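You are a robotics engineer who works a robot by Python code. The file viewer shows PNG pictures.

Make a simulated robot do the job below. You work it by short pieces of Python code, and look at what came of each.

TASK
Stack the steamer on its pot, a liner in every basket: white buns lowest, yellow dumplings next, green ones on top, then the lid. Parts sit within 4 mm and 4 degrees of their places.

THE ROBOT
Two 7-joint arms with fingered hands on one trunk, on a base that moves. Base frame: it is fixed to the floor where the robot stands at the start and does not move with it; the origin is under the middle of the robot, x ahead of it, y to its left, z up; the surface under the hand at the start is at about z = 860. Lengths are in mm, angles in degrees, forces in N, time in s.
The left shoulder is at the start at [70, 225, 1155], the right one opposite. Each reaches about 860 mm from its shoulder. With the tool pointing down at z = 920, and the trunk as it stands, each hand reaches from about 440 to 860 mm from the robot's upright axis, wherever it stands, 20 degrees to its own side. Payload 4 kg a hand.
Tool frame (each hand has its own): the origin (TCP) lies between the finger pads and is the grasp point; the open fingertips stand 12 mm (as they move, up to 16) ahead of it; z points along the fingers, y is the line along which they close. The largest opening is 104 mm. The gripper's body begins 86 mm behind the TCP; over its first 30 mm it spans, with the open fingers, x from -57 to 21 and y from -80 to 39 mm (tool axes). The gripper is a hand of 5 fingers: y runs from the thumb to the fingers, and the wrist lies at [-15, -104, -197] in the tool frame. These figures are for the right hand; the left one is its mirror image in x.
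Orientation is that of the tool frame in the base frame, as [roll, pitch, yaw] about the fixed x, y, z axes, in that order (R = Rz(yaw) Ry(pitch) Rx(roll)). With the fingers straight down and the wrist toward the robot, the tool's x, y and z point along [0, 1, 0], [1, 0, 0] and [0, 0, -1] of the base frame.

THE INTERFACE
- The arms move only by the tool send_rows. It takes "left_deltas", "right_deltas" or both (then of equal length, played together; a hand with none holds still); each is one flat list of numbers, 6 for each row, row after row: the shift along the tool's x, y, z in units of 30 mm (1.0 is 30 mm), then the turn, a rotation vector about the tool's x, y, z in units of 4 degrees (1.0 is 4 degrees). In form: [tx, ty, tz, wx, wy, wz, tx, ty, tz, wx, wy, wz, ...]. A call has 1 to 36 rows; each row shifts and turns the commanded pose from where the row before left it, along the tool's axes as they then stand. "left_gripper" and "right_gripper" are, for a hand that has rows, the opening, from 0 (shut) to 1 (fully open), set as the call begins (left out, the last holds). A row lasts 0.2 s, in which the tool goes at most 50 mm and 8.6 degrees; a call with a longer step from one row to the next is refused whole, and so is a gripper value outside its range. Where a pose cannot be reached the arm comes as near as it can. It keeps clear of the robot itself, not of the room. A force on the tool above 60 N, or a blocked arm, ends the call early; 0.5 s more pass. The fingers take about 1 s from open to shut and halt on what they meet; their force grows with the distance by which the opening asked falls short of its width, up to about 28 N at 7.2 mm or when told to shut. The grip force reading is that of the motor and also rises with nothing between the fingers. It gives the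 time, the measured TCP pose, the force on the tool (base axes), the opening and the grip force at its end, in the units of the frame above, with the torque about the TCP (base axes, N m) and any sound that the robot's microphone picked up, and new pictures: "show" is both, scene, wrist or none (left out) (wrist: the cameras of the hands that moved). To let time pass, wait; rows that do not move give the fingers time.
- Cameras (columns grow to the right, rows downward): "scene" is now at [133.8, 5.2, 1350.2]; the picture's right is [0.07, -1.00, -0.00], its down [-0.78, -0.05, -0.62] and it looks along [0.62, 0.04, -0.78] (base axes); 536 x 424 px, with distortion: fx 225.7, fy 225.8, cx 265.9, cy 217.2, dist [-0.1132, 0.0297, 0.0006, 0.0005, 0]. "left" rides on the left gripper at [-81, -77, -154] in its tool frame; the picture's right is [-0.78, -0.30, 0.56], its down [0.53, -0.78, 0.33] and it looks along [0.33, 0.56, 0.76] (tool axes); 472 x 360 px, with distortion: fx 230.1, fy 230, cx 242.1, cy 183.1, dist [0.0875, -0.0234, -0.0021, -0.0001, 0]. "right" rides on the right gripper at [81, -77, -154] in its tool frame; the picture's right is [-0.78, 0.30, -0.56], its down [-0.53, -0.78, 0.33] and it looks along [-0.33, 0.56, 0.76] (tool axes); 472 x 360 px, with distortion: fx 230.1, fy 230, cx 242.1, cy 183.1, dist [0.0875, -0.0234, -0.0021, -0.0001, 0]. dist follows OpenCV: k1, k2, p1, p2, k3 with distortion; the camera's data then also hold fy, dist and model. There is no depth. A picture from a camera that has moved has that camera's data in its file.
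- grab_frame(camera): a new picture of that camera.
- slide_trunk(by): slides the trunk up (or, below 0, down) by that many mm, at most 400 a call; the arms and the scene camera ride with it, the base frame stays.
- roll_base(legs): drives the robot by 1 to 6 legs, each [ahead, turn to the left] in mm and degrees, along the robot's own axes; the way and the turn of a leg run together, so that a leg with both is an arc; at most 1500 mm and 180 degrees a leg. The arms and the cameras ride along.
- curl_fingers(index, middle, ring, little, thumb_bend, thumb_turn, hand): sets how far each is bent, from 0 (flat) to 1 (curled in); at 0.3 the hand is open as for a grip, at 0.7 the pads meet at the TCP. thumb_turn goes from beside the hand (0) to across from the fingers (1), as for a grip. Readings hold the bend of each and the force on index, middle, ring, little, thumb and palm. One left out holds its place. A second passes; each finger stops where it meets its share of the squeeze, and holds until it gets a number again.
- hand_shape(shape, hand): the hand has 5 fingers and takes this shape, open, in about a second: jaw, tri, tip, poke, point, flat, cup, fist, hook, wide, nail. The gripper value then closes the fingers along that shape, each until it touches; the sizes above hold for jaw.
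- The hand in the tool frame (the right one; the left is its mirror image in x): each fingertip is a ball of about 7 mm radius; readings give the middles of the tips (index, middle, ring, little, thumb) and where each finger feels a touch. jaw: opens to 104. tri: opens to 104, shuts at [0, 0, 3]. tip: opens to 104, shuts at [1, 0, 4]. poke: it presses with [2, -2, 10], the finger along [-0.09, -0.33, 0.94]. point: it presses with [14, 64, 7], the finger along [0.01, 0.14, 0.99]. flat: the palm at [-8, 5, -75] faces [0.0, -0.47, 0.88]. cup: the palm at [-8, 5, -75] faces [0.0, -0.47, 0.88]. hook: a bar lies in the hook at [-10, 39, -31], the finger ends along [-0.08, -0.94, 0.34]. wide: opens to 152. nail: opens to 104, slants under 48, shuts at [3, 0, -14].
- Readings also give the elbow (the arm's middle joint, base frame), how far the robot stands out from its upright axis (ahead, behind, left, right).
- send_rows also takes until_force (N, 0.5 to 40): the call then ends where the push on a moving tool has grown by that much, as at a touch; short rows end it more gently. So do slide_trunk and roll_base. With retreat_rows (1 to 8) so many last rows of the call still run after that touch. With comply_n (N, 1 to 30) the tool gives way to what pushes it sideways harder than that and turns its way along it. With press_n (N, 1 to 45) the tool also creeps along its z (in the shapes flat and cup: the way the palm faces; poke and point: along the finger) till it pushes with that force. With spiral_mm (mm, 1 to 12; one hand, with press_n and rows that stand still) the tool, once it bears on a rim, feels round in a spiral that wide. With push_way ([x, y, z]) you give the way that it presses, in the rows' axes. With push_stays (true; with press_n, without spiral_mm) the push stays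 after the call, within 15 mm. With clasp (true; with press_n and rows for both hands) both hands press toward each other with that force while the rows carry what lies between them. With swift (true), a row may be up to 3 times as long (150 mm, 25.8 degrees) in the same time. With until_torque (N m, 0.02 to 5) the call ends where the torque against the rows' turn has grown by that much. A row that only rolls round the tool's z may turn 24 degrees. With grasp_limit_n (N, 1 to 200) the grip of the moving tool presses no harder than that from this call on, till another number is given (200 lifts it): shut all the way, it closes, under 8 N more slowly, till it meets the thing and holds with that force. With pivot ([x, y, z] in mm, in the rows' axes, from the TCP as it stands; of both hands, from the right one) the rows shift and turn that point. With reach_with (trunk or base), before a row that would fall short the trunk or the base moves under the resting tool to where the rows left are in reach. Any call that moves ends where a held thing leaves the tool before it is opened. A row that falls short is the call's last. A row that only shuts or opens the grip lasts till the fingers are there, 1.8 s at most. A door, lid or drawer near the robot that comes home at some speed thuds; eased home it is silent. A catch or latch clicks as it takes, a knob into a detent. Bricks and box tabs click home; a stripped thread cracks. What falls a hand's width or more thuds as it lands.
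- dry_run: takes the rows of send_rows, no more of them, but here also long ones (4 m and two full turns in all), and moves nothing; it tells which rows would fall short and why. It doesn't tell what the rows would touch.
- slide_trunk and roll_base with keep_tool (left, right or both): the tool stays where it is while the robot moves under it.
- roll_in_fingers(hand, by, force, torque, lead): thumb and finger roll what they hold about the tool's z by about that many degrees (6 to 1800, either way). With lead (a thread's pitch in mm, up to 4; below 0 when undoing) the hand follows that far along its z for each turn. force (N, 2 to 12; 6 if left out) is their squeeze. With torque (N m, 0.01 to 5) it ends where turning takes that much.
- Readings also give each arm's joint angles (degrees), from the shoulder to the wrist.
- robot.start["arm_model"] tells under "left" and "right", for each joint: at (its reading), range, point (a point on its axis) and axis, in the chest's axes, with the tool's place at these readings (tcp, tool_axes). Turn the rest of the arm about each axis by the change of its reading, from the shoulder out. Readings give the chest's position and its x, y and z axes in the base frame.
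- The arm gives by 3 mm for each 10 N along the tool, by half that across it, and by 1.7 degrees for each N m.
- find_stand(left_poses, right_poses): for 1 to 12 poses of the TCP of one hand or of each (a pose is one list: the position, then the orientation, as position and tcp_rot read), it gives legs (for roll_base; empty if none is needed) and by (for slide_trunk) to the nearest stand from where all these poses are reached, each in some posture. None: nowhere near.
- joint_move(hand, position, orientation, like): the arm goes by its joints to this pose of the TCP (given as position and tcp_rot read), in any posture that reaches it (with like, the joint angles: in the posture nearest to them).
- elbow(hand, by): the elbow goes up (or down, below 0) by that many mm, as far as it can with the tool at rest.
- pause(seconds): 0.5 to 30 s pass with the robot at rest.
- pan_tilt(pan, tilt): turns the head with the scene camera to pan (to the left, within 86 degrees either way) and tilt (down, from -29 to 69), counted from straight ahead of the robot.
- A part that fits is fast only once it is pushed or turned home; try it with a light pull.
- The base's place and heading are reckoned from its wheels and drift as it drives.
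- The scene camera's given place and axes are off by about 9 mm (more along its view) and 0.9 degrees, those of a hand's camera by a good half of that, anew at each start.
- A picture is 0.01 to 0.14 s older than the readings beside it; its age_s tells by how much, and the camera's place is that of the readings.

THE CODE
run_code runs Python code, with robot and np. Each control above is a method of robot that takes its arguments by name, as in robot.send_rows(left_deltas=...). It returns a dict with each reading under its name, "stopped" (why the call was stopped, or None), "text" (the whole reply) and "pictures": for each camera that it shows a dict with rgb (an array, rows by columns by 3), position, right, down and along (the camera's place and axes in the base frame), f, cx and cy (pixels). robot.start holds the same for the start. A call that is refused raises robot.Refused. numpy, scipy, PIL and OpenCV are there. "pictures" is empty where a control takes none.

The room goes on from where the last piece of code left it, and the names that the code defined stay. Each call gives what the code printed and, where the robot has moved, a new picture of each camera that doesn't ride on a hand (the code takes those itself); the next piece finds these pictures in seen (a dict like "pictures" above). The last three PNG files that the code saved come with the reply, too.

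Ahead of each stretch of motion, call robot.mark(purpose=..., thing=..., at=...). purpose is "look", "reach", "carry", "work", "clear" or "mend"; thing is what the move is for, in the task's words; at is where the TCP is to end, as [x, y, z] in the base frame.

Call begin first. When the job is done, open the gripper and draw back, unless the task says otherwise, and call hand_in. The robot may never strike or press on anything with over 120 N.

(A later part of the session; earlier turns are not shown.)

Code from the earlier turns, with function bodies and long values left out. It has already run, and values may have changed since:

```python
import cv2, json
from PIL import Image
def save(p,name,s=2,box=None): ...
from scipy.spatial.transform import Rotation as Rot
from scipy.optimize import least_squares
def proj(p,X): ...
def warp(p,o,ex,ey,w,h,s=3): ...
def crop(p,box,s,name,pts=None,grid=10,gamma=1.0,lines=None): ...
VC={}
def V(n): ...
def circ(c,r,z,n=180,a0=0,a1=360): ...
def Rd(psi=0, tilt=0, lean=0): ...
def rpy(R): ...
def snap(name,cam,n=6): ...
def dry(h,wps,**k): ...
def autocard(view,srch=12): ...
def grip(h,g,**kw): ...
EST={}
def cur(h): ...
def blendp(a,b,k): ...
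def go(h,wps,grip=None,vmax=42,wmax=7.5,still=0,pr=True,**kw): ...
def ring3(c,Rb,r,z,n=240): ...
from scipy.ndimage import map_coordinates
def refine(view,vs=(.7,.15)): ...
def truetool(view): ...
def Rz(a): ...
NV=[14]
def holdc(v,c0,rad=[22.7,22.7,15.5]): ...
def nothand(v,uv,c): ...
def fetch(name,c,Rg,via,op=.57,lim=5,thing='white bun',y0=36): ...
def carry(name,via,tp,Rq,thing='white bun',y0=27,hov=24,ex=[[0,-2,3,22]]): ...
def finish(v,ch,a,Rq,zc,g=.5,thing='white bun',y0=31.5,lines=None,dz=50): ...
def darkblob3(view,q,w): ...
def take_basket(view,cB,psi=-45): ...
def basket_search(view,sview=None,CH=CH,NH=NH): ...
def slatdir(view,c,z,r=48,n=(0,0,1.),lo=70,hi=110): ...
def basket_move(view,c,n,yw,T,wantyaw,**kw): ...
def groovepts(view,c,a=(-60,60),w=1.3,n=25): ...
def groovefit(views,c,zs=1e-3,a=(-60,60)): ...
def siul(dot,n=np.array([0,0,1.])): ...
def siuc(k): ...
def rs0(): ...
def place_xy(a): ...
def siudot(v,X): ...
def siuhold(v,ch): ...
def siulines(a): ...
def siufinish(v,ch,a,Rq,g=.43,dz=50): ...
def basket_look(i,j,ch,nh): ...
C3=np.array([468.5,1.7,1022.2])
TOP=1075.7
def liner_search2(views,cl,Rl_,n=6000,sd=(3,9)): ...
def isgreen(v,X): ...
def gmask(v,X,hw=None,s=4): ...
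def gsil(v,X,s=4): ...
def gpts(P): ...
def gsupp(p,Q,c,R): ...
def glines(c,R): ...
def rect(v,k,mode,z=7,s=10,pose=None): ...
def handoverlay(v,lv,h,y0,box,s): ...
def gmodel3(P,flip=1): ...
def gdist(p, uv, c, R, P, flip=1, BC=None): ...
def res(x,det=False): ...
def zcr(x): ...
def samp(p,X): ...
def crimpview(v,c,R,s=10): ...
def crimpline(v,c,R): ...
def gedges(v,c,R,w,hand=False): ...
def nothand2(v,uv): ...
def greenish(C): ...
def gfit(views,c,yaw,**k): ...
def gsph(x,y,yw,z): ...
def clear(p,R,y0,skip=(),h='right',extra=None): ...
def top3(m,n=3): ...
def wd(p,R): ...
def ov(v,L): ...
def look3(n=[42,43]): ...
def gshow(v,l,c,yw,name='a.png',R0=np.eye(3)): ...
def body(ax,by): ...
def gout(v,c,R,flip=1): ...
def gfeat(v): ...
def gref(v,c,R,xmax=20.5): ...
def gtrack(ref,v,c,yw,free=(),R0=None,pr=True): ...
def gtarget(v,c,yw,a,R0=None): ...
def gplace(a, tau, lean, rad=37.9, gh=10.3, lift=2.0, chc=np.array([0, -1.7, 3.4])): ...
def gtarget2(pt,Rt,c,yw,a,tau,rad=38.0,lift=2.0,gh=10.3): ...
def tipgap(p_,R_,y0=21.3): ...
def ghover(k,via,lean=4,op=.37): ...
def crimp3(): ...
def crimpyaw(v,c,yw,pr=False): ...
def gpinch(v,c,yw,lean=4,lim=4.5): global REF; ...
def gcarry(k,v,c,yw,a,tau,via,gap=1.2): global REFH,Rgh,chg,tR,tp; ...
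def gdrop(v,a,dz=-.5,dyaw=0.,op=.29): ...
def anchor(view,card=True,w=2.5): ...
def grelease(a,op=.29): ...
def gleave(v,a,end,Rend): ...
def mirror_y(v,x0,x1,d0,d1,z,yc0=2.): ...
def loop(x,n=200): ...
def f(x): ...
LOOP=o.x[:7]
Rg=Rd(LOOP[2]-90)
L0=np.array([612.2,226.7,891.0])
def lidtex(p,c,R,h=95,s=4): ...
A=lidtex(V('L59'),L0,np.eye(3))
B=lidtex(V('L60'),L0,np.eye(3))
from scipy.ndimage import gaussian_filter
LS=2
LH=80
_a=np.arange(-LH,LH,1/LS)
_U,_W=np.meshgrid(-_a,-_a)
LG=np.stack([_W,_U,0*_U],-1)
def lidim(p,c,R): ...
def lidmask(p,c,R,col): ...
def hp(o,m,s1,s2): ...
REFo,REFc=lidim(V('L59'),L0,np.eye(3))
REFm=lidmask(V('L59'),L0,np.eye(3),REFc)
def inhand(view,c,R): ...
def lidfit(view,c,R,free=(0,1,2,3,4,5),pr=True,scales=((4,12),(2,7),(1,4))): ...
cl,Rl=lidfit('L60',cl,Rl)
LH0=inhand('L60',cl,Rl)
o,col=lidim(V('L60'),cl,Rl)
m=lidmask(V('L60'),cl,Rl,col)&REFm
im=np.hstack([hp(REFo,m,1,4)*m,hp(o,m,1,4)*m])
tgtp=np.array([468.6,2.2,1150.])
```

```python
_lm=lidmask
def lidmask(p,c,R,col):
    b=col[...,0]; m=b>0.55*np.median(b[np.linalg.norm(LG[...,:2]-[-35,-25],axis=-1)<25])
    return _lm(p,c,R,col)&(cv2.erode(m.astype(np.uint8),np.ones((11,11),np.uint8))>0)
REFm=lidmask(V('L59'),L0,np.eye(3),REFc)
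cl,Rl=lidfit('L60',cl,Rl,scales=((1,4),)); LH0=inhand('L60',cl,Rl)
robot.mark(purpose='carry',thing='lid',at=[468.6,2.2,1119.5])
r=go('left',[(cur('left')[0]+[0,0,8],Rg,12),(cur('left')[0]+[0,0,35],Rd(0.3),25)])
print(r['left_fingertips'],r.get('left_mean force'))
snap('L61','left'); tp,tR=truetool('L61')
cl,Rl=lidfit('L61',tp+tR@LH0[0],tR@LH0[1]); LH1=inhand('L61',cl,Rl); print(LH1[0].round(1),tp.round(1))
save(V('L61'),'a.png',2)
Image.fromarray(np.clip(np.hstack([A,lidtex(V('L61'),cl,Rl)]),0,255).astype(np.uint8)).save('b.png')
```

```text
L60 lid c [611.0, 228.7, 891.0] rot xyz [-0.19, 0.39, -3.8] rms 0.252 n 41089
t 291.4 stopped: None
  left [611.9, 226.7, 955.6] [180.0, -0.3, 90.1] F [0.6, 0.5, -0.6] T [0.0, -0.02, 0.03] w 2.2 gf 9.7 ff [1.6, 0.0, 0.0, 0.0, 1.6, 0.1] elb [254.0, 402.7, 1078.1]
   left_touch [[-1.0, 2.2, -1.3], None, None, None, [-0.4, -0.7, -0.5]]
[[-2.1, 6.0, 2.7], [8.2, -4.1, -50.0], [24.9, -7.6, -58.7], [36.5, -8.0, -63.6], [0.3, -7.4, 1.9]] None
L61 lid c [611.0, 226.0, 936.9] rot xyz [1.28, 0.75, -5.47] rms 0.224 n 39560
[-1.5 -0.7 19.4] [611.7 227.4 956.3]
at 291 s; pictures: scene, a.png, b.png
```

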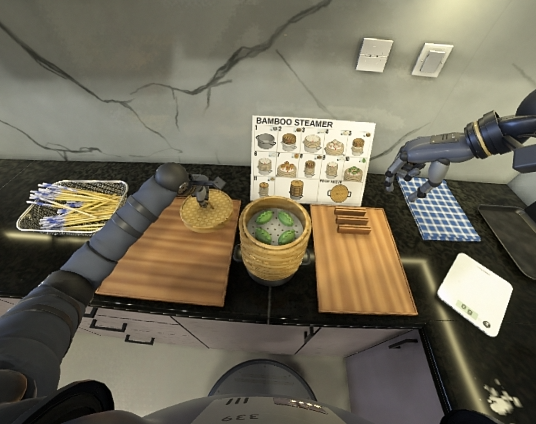

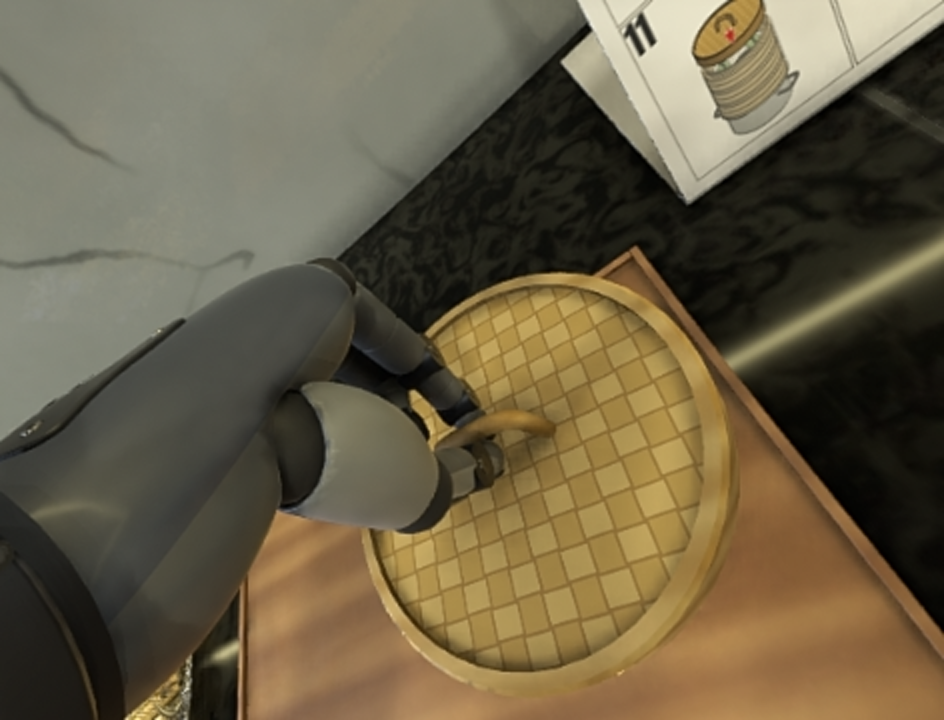

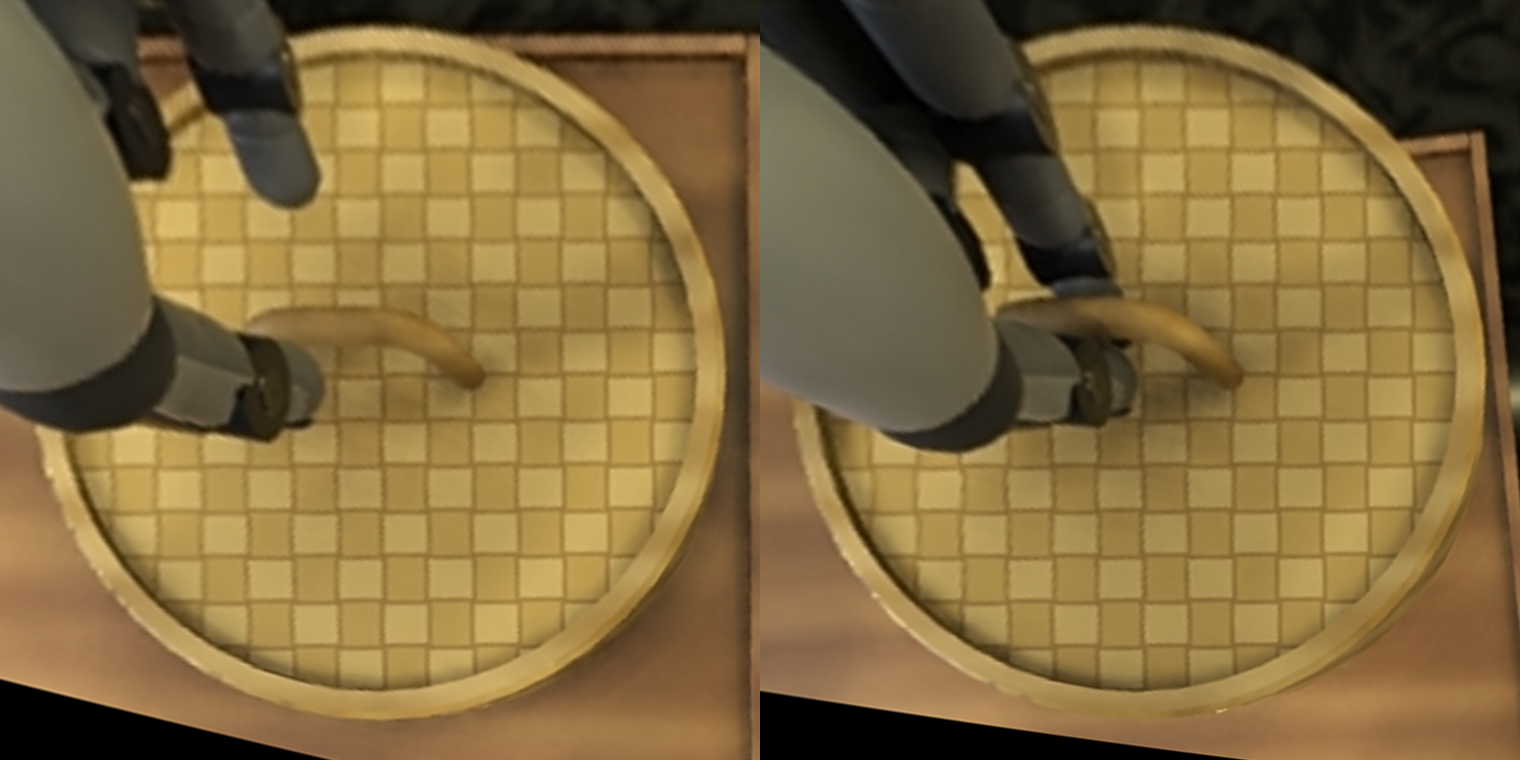

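```python
EST['left']=blendp(EST['left'],truetool('L61'),.4)
Rh=Rd(6.3); tgt=np.array([468.6,2.2,1090.7+18])-Rh@LH1[0]; print(tgt)
robot.mark(purpose='carry',thing='lid',at=[float(tgt[0]),float(tgt[1]),1110.])
r=go('left',[((602,212,1075),Rd(2),34),((562,152,1146),Rd(3.7),32),((492,38,1146),Rd(5.8),30),(tgt,Rh,16)],still=2)
print(r['left_fingertips'],r.get('left_mean force'))
snap('L62','left'); snap('S61','scene'); snap('R98','right'); NV[0]=98
tp,tR=truetool('L62')
cl,Rl=lidfit('L62',tp+tR@LH1[0],tR@LH1[1]); LH2=inhand('L62',cl,Rl); print(LH2[0].round(1),tp.round(1))
save(V('L62'),'a.png',2); save(V('R98'),'b.png',2)
p=V('S61'); q=proj(p,[468.6,2.2,1060])[0]; crop(p,(q[0]-60,q[1]-70,q[0]+60,q[1]+70),6,'c.png')
```

```text
[ 469.1    3.8 1128.1]
t 295.2 stopped: None
  left [470.4, 4.6, 1128.5] [179.7, -0.1, 96.4] F [0.1, -0.9, -0.7] T [-0.04, 0.04, 0.02] w 3.6 gf 9.7 ff [0.0, 0.0, 0.1, 0.0, 0.0, 0.0] elb [389.6, 313.4, 1268.7]
[[-2.2, 4.1, 2.7], [8.5, -2.8, -57.9], [26.1, -3.6, -65.6], [36.9, -5.1, -69.9], [-0.1, -5.0, 2.1]] [-0.3, -0.18, -0.87]
L62 lid c [468.4, 0.8, 1112.8] rot xyz [0.49, 0.83, -1.52] rms 0.235 n 39584
[-2.3 -0.5 16.9] [ 468.6    3.  1129.7]
at 295 s; pictures: scene, a.png, b.png, c.png
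```

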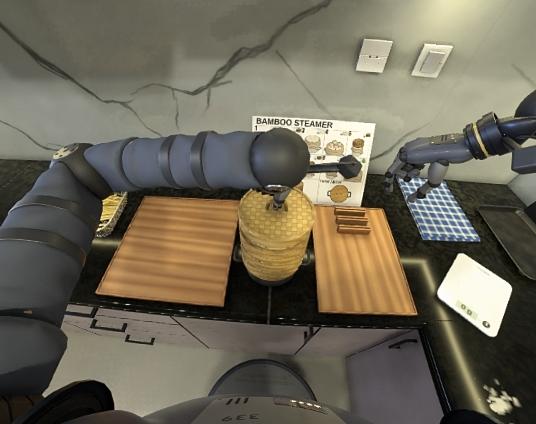

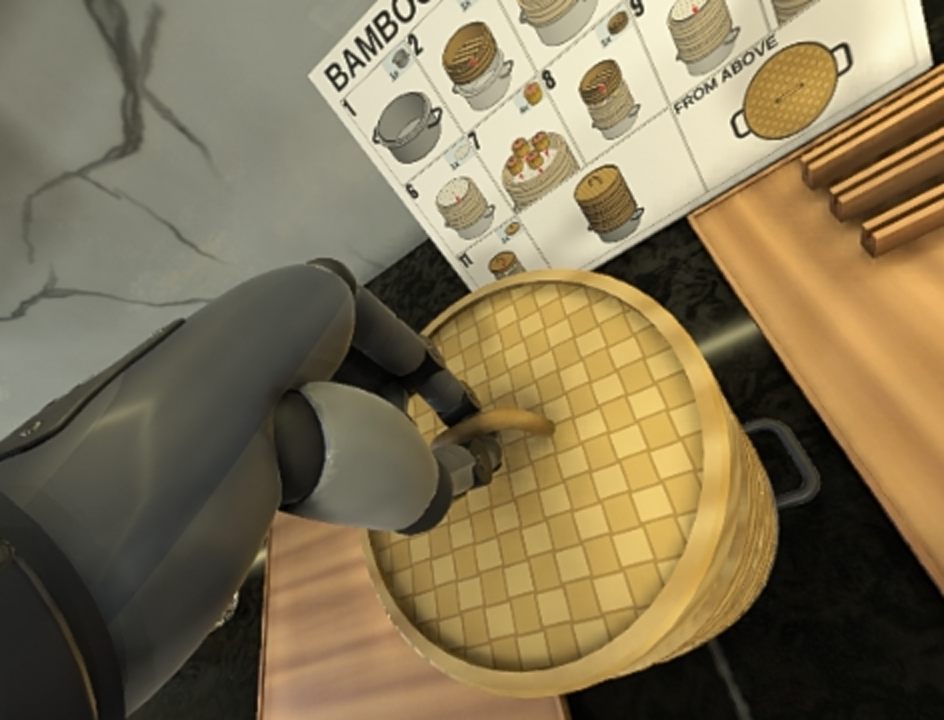

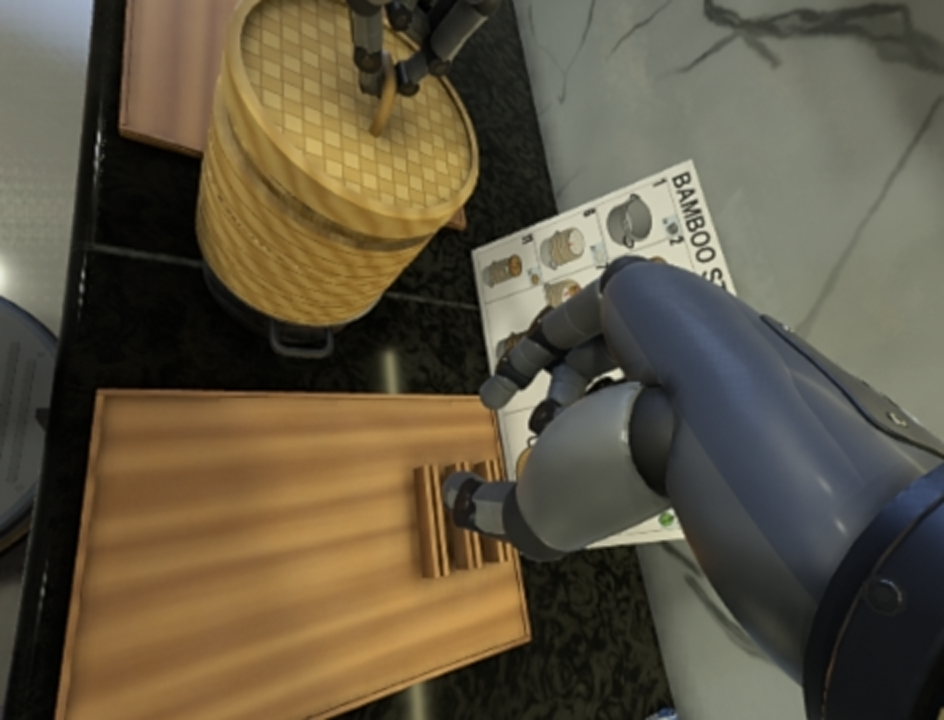

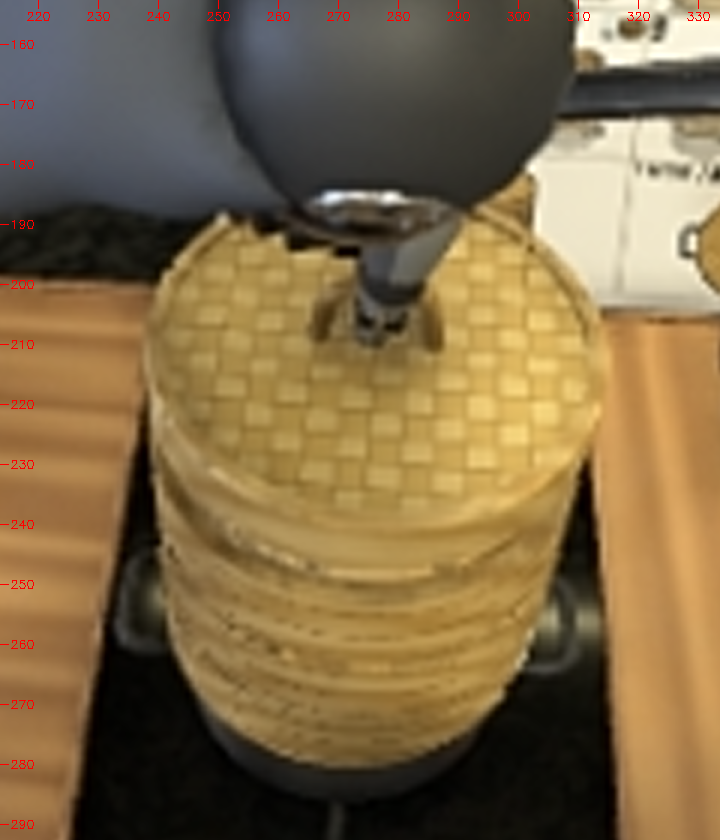

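```python
for v in ['L62','R98','S61']:
    autocard(v,8); refine(v)
tp,tR=truetool('L62'); print(tp.round(1),rpy(tR))
cl,Rl=lidfit('L62',tp+tR@LH2[0],tR@LH2[1]); LH2=inhand('L62',cl,Rl)
for v in ['R98','S61']:
    try:
        lidfit(v,cl,Rl,free=(0,1,5),scales=((3,9),(2,6)))
    except Exception as e: print(v,e)
print('R97',VC.get('R97'),V('R97')['position'],V('R98')['position'],'S60',VC.get('S60'),V('S60')['position'],V('S61')['position'])
print(C3,TOP)
ls=lambda c,R:[ring3(c,R,85.5,3),ring3(c,R,85.5,-22.7),circ(C3,81.0,TOP,240),circ(C3,85.5,1068,240)]
p=V('R98'); q=proj(p,[468.6,2.2,1080])[0]; crop(p,(q[0]-85,0,q[0]+85,150),6,'a.png',lines=[proj(p,l[::3]) for l in ls(cl,Rl)])
p=V('S61'); q=proj(p,[468.6,2.2,1080])[0]; crop(p,(q[0]-50,q[1]-45,q[0]+50,q[1]+45),10,'b.png',lines=[proj(p,l[::3]) for l in ls(cl,Rl)])
```

```text
L62 card matches 30
L62 adj [0.04, -0.27, 0.56, -0.01, -0.03, -0.03] 30
R98 card matches 16
R98 adj [0.17, 0.08, 0.11, -0.03, 0.07, 0.09] 16
S61 card matches 18
S61 adj [0.02, 0.01, -0.03, -0.01, 0.02, -0.02] 18
[ 469.1    3.2 1129.4] [179.9  -0.1  96.4]
L62 lid c [468.9, 0.9, 1112.5] rot xyz [0.48, 0.82, -1.49] rms 0.236 n 39585
R98 lid c [469.3, 0.7, 1112.5] rot xyz [0.48, 0.82, -1.4] rms 0.374 n 42521
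S61 lid c [469.0, 0.8, 1112.5] rot xyz [0.48, 0.82, -1.49] rms 0.692 n 36846
R97 [ 0.2  0.   0.1 -0.   0.1  0.1] [ 361.  -275.  1343.7] [ 361.  -274.9 1343.6] S60 [ 0.  -0.  -0.2 -0.   0.  -0. ] [ 142.     9.6 1490. ] [ 142.     9.7 1491.6]
[ 468.5    1.7 1022.2] 1075.7
at 295 s; pictures: a.png, b.png
```

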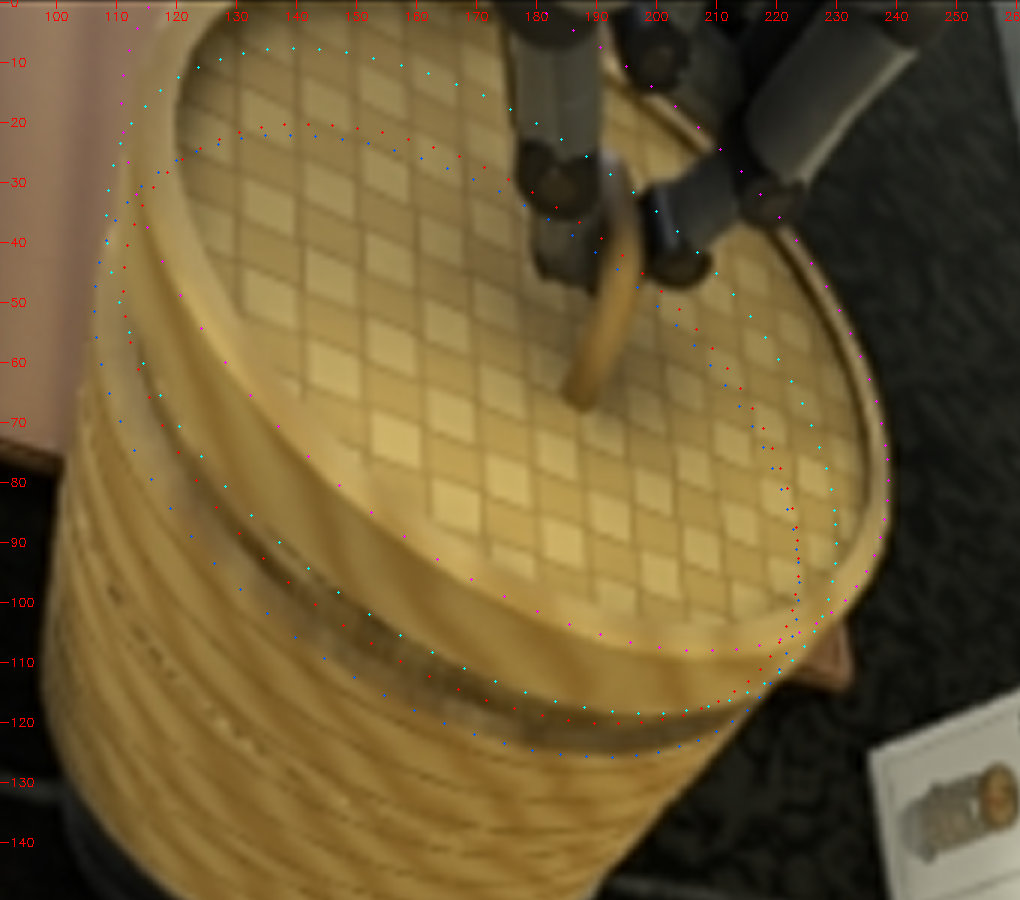

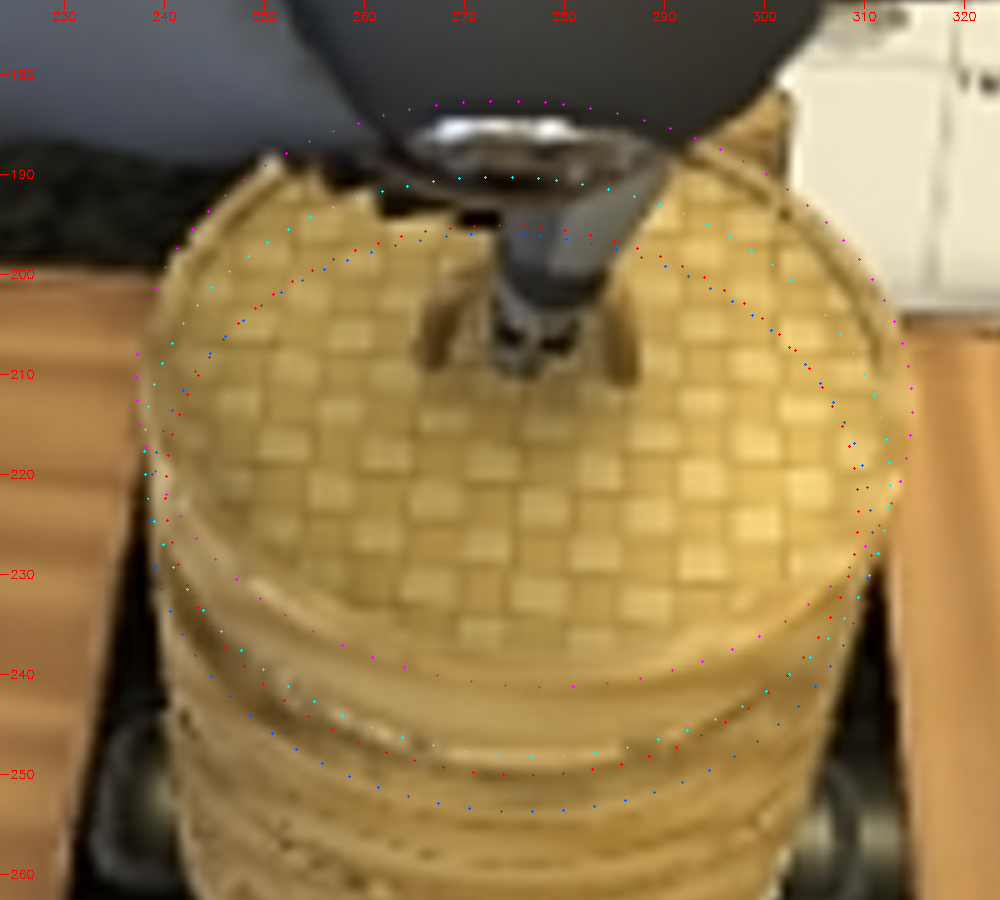

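```python
p0,R0l=cur('left')
Rn=Rz(2.0)@R0l
bot=cl+Rl@[0,0,-22.7]; dxy=np.array([468.7,2.1])-(tp[:2]+(Rz(2.0)@(bot-tp))[:2]); print(dxy,bot)
a1=p0+[dxy[0],dxy[1],-8]; a2=p0+[dxy[0],dxy[1],-(1112.5-1090.7)-1.0]
robot.mark(purpose='carry',thing='lid',at=[float(v) for v in a2])
r=go('left',[(a1,Rn,4),(a2,Rn,3.5)],still=3,until_force=3)
print(r['left_fingertips'],r.get('left_mean force'))
snap('L63','left'); snap('S62','scene'); snap('R99','right'); NV[0]=99
for v in ['L63','R99','S62']:
    autocard(v,8); refine(v)
tp,tR=truetool('L63'); print(tp.round(1),rpy(tR))
cl,Rl=lidfit('L63',tp+tR@LH2[0],tR@LH2[1]); LH3=inhand('L63',cl,Rl); print(LH3[0].round(1))
c_,R_=lidfit('R99',cl,Rl,free=(0,1,5),scales=((3,9),(2,6)))
save(V('L63'),'c.png',2)
p=V('R99'); q=proj(p,[468.6,2.2,1080])[0]; crop(p,(q[0]-85,0,q[0]+85,150),6,'a.png')
p=V('S62'); q=proj(p,[468.6,2.2,1080])[0]; crop(p,(q[0]-50,q[1]-45,q[0]+50,q[1]+45),10,'b.png')
```

```text
[-0.  1.] [ 468.6    1.1 1089.8]
t 297.6 stopped: None
  left [470.1, 5.6, 1106.6] [179.8, 0.0, 98.2] F [-0.5, 0.0, 0.0] T [0.01, 0.05, -0.02] w 3.5 gf 10.2 ff [0.0, 0.0, 0.0, 0.0, 0.0, 0.0] elb [389.6, 314.9, 1291.1]
[[-2.2, 4.1, 2.7], [8.5, -2.8, -57.9], [26.1, -3.6, -65.6], [36.9, -5.1, -69.9], [0.3, -3.2, 0.5]] [-0.35, -0.21, -0.04]
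L63 card matches 26
L63 adj [0.07, -0.04, -0.71, 0.14, -0.02, 0.1] 25
R99 card matches 16
R99 adj [0.18, 0.07, 0.07, -0.02, 0.08, 0.07] 16
S62 card matches 31
S62 adj [0.0, 0.02, -0.18, -0.0, 0.02, 0.01] 31
[ 470.     4.8 1106.4] [179.9  -0.   98.3]
L63 lid c [470.1, 2.0, 1090.8] rot xyz [0.09, 0.08, 0.53] rms 0.226 n 39277
[-2.8 -0.3 15.5]
R99 lid c [470.0, 2.0, 1090.8] rot xyz [0.09, 0.08, 0.59] rms 0.413 n 42001
at 298 s; pictures: scene, c.png, a.png, b.png
```

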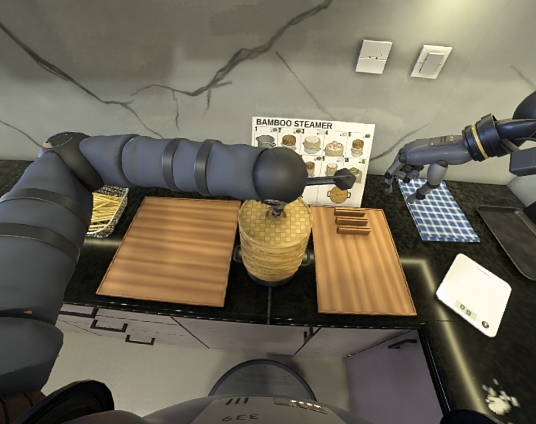

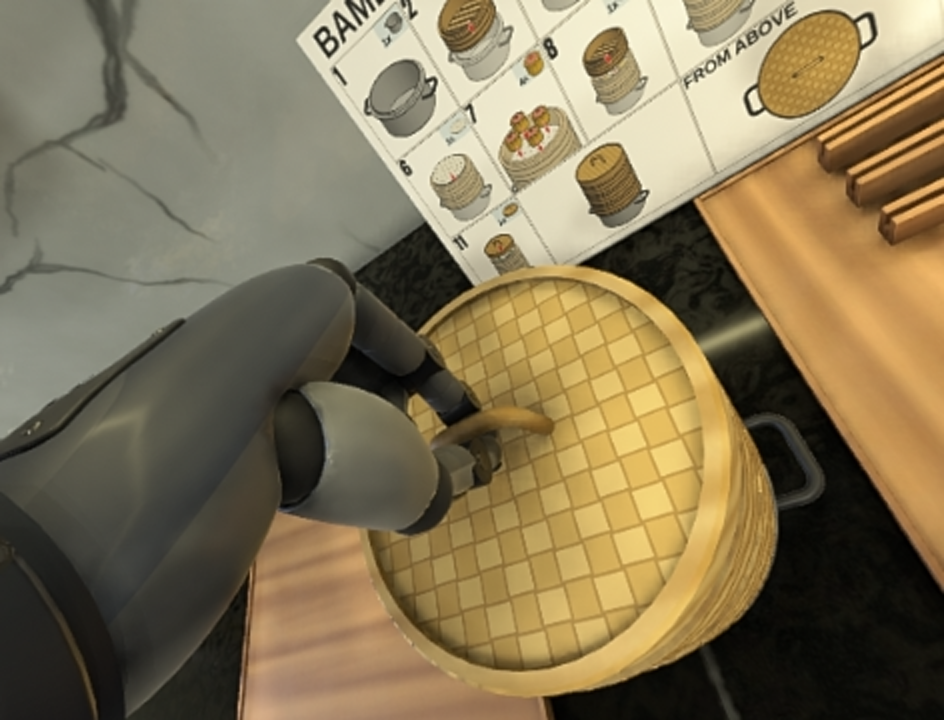

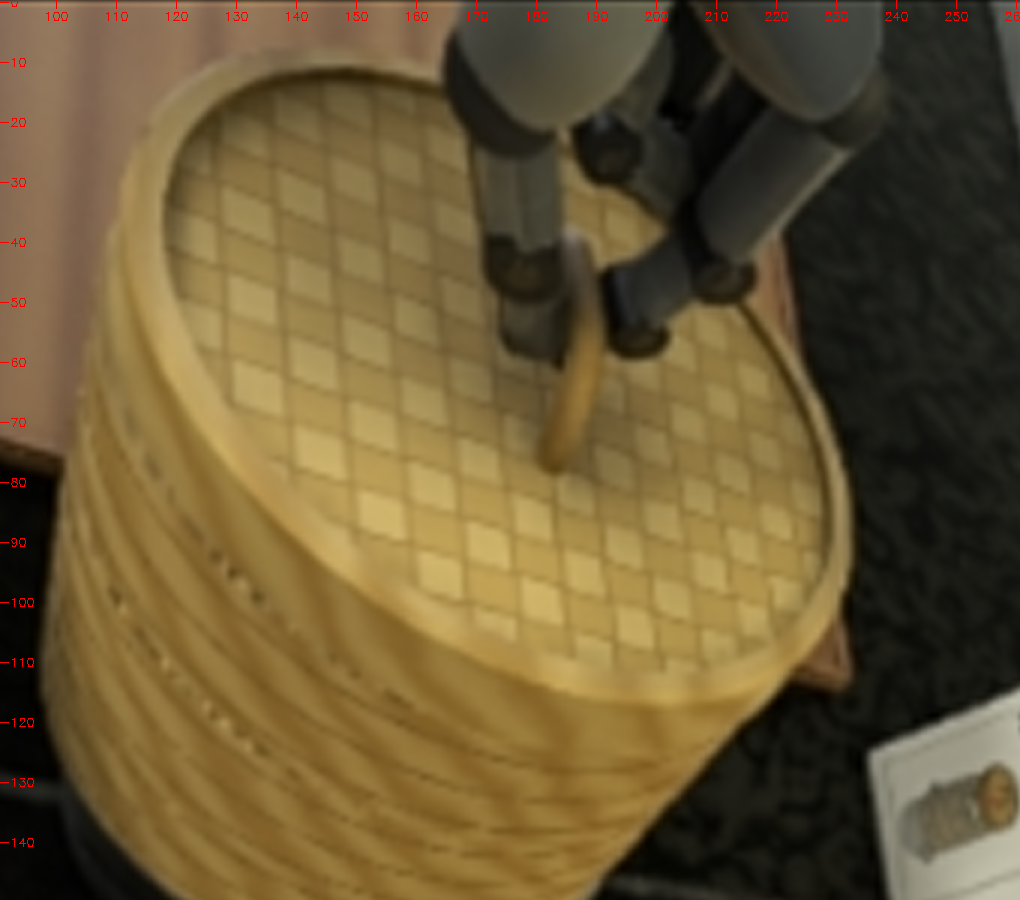

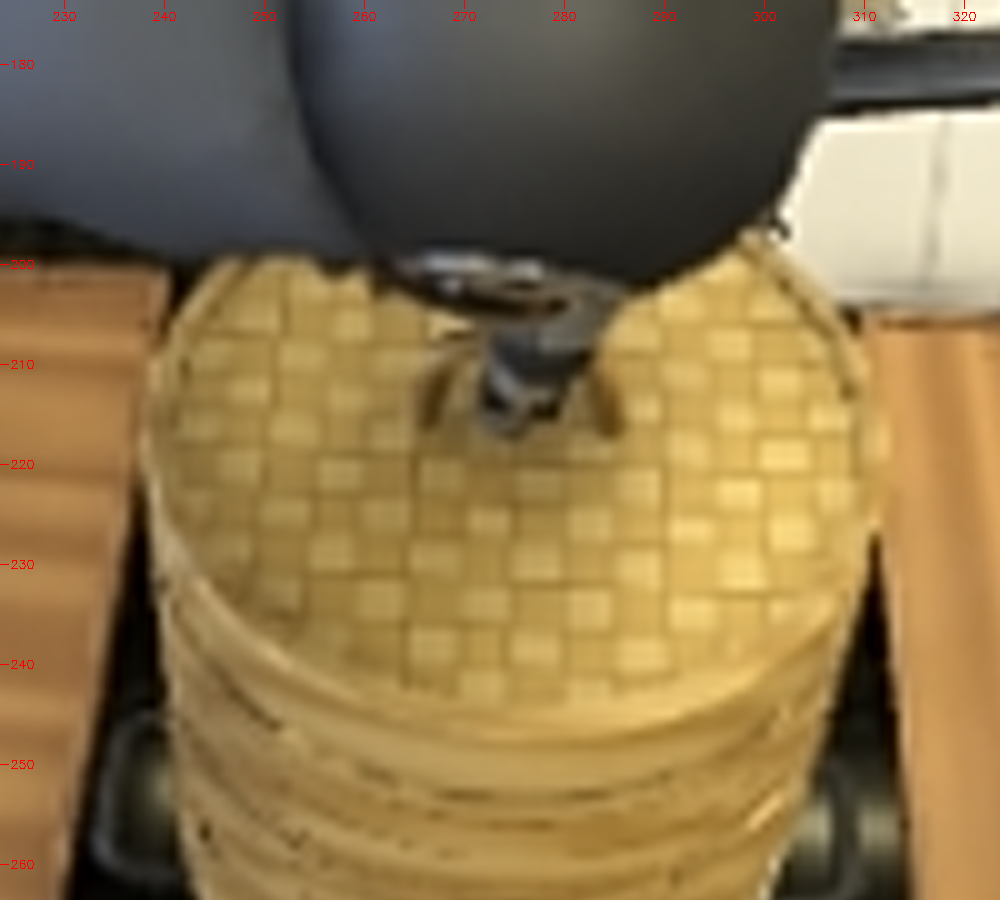

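```python
EST['left']=blendp(EST['left'],truetool('L63'),.5)
p0,R0l=cur('left'); park=np.array([470.,245.,1190.])
robot.mark(purpose='clear',thing='lid',at=[float(v) for v in park])
r=grip('left',0.3)
tips=np.array(r['left_fingertips'])
if tips[0,1]>15 and tips[4,1]<-15:
    r=go('left',[(p0+[0,0,42],R0l,16),((470,70,1180),Rd(3),36),(park,Rd(-12),40)],still=1)
snap('L64','left'); snap('S63','scene'); snap('R100','right'); NV[0]=100
for v in ['L64','R100','S63']:
    autocard(v,8); refine(v)
c_,R_=lidfit('R100',cl,Rl,scales=((3,9),(2,6)))
c2_,R2_=lidfit('L64',cl,Rl,scales=((3,9),(2,6)))
c3_,R3_=lidfit('S63',cl,Rl,free=(0,1,5),scales=((3,9),(2,6)))
save(V('L64'),'a.png',2); save(V('R100'),'b.png',2); save(V('S63'),'c.png',2)
```

```text
t 298.9 stopped: None
  left [470.2, 5.7, 1106.9] [179.8, 0.0, 98.2] F [-0.4, 0.0, -0.4] T [0.02, 0.03, 0.03] w 32.4 gf 0.1 ff [0.0, 0.0, 0.1, 0.1, 0.0, 0.1] elb [388.6, 316.3, 1291.8]
   tips [[-0.6, 23.6, 3.9], [8.8, -3.4, -48.1], [24.6, -7.3, -55.2], [36.0, -7.9, -62.0], [0.1, -24.2, 2.8]]
t 301.7 stopped: None
  left [468.7, 244.7, 1189.2] [179.9, 0.2, 78.2] F [0.0, 1.2, 0.2] T [-0.02, -0.02, 0.03] w 32.4 gf 0.1 ff [0.0, 0.0, 0.1, 0.1, 0.0, 0.0] elb [200.8, 527.4, 1301.1]
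L64 card matches 19
L64 adj [0.19, -0.14, 0.04, 0.05, 0.03, 0.03] 19
R100 card matches 16
R100 adj [0.19, 0.05, 0.15, -0.02, 0.08, 0.07] 16
S63 card matches 56
S63 adj [-0.03, 0.01, -0.23, 0.0, 0.01, 0.02] 56
R100 lid c [470.3, 2.8, 1090.0] rot xyz [0.03, -0.02, 0.55] rms 0.423 n 45934
L64 lid c [469.4, 2.4, 1091.8] rot xyz [0.23, 0.22, 0.6] rms 0.518 n 11247
S63 lid c [469.9, 1.9, 1090.8] rot xyz [0.09, 0.08, 0.52] rms 0.676 n 43754
at 302 s; pictures: scene, a.png, b.png, c.png
```

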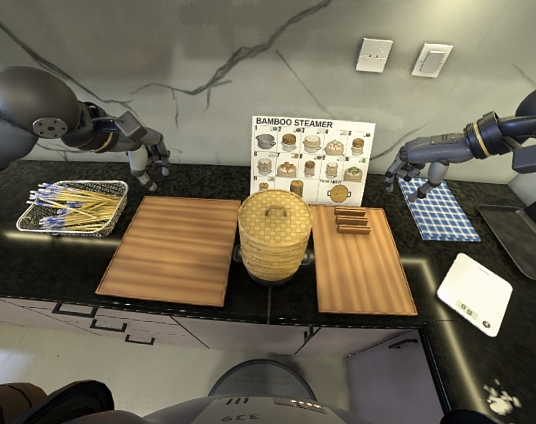

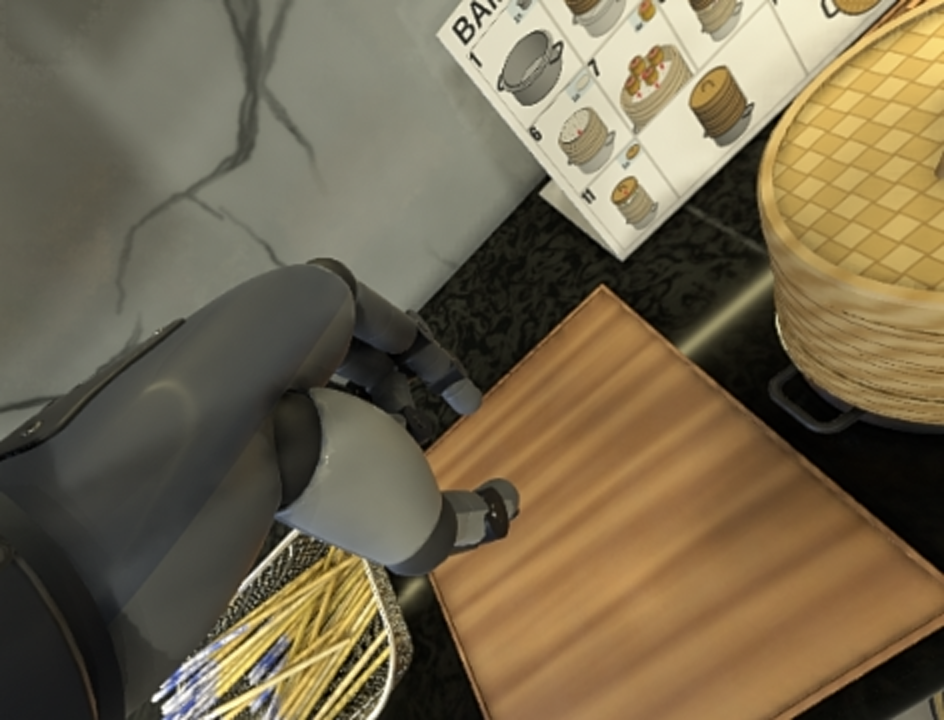

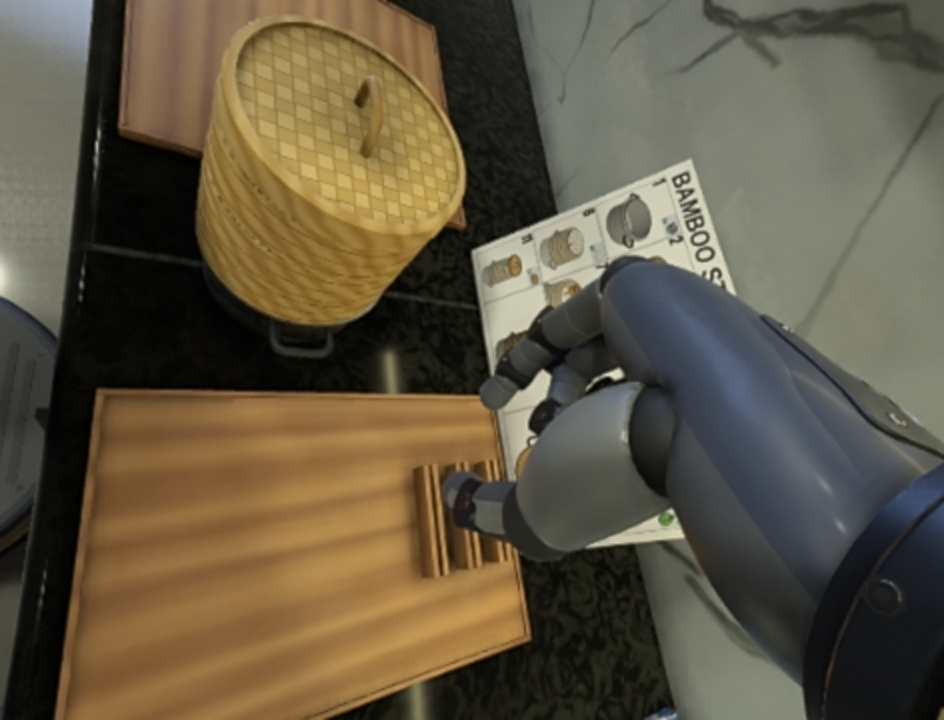

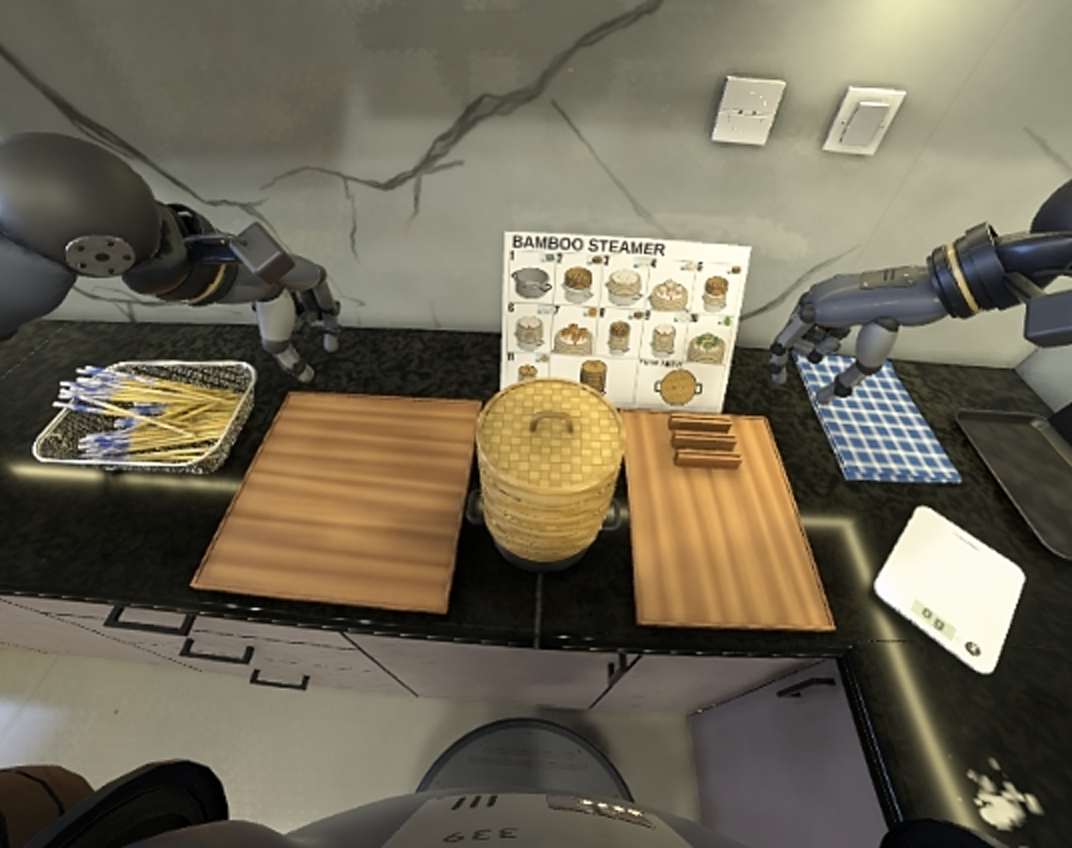

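```python
ims=[warp(V(v),(900,750,862),(0,-1,0),(-1,0,0),1650,950,.7) for v in ['S0','S63']]
Image.fromarray(np.vstack(ims)).save('a.png'); save(V('S0'),'b.png',2)
```

```text
at 302 s; pictures: a.png, b.png
```

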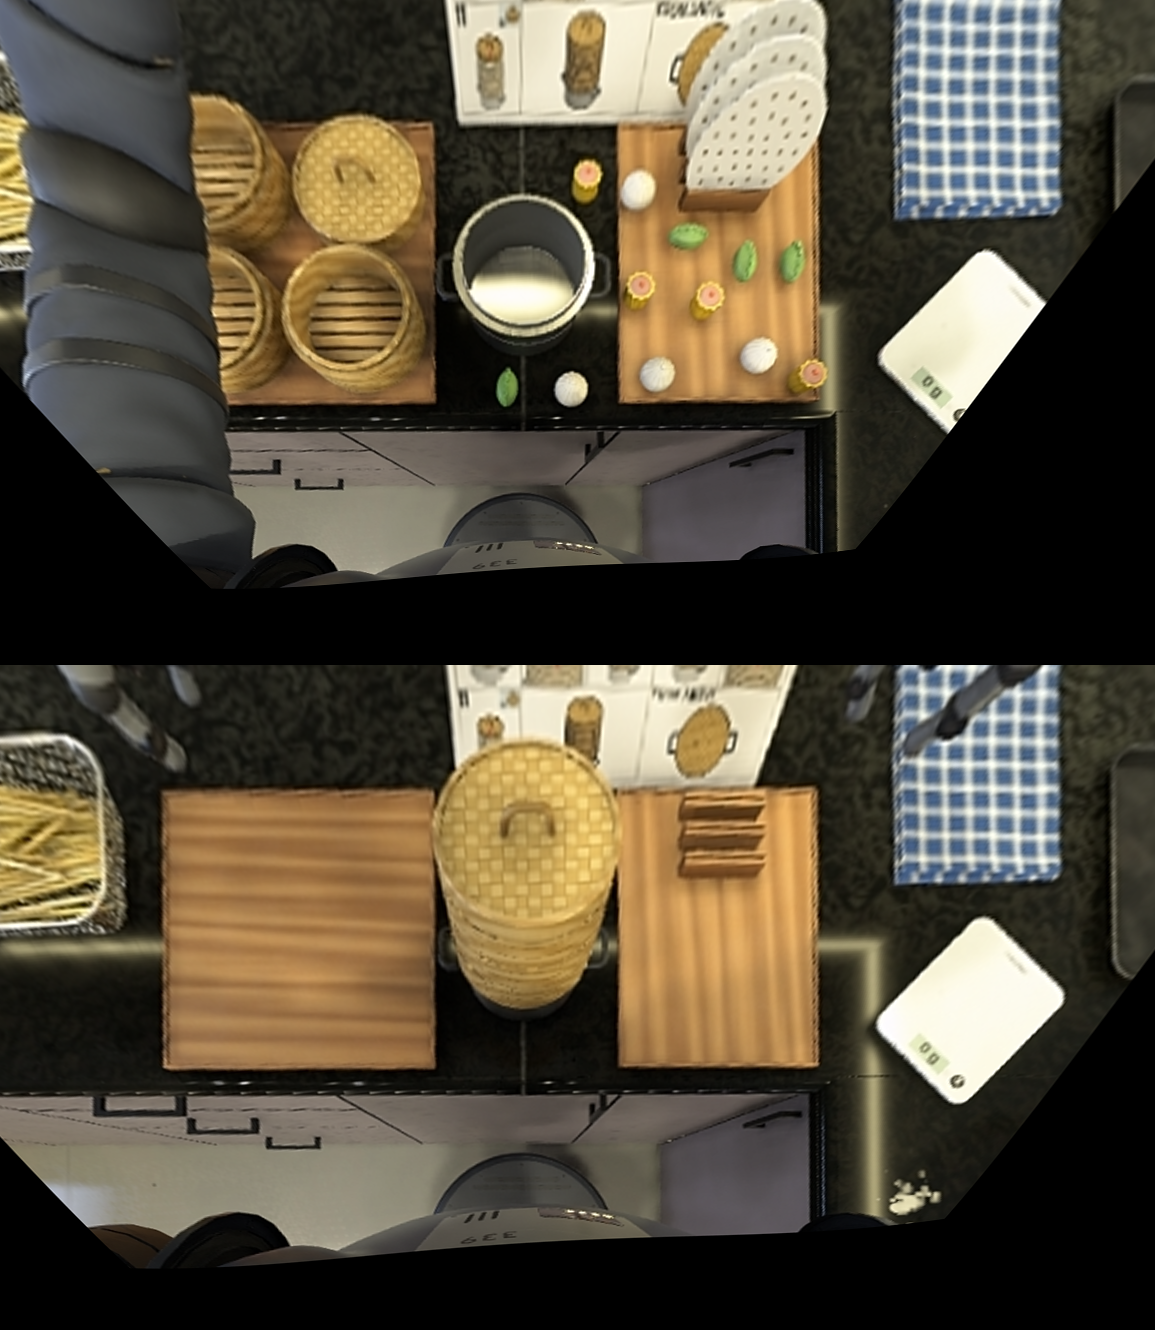

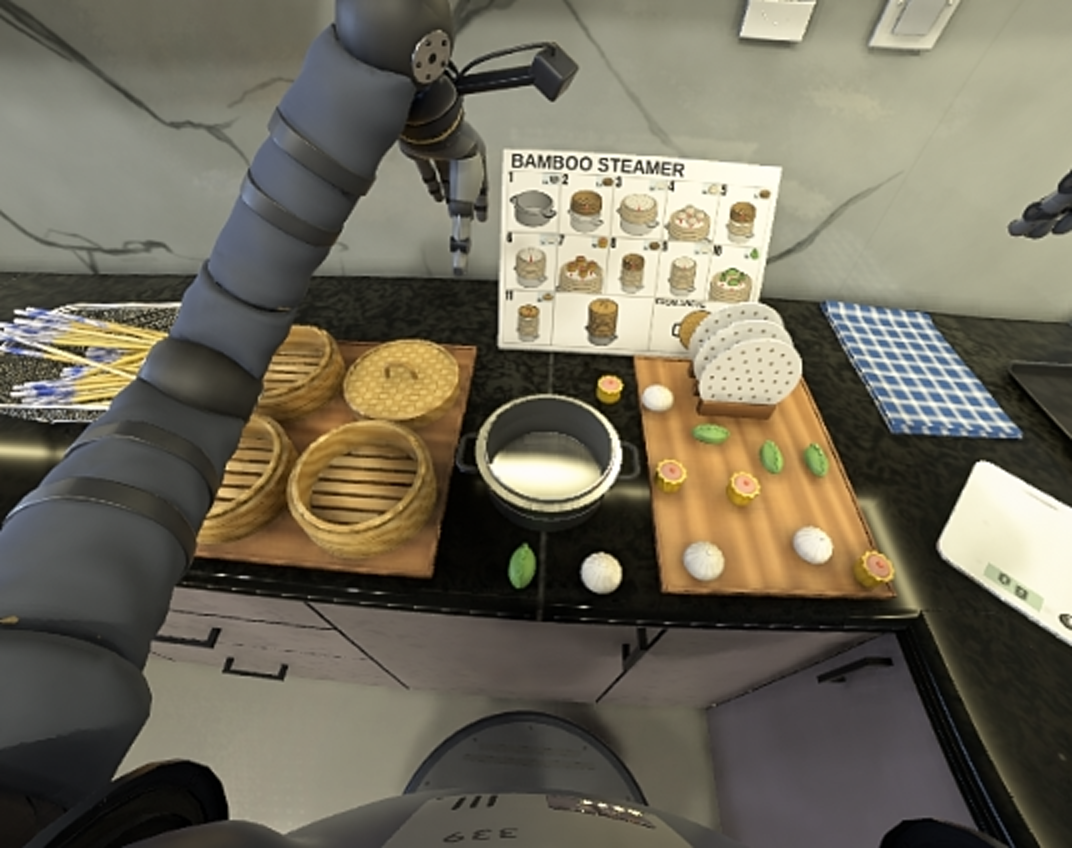

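Request:
hand_in()

```text
Handed in.
```

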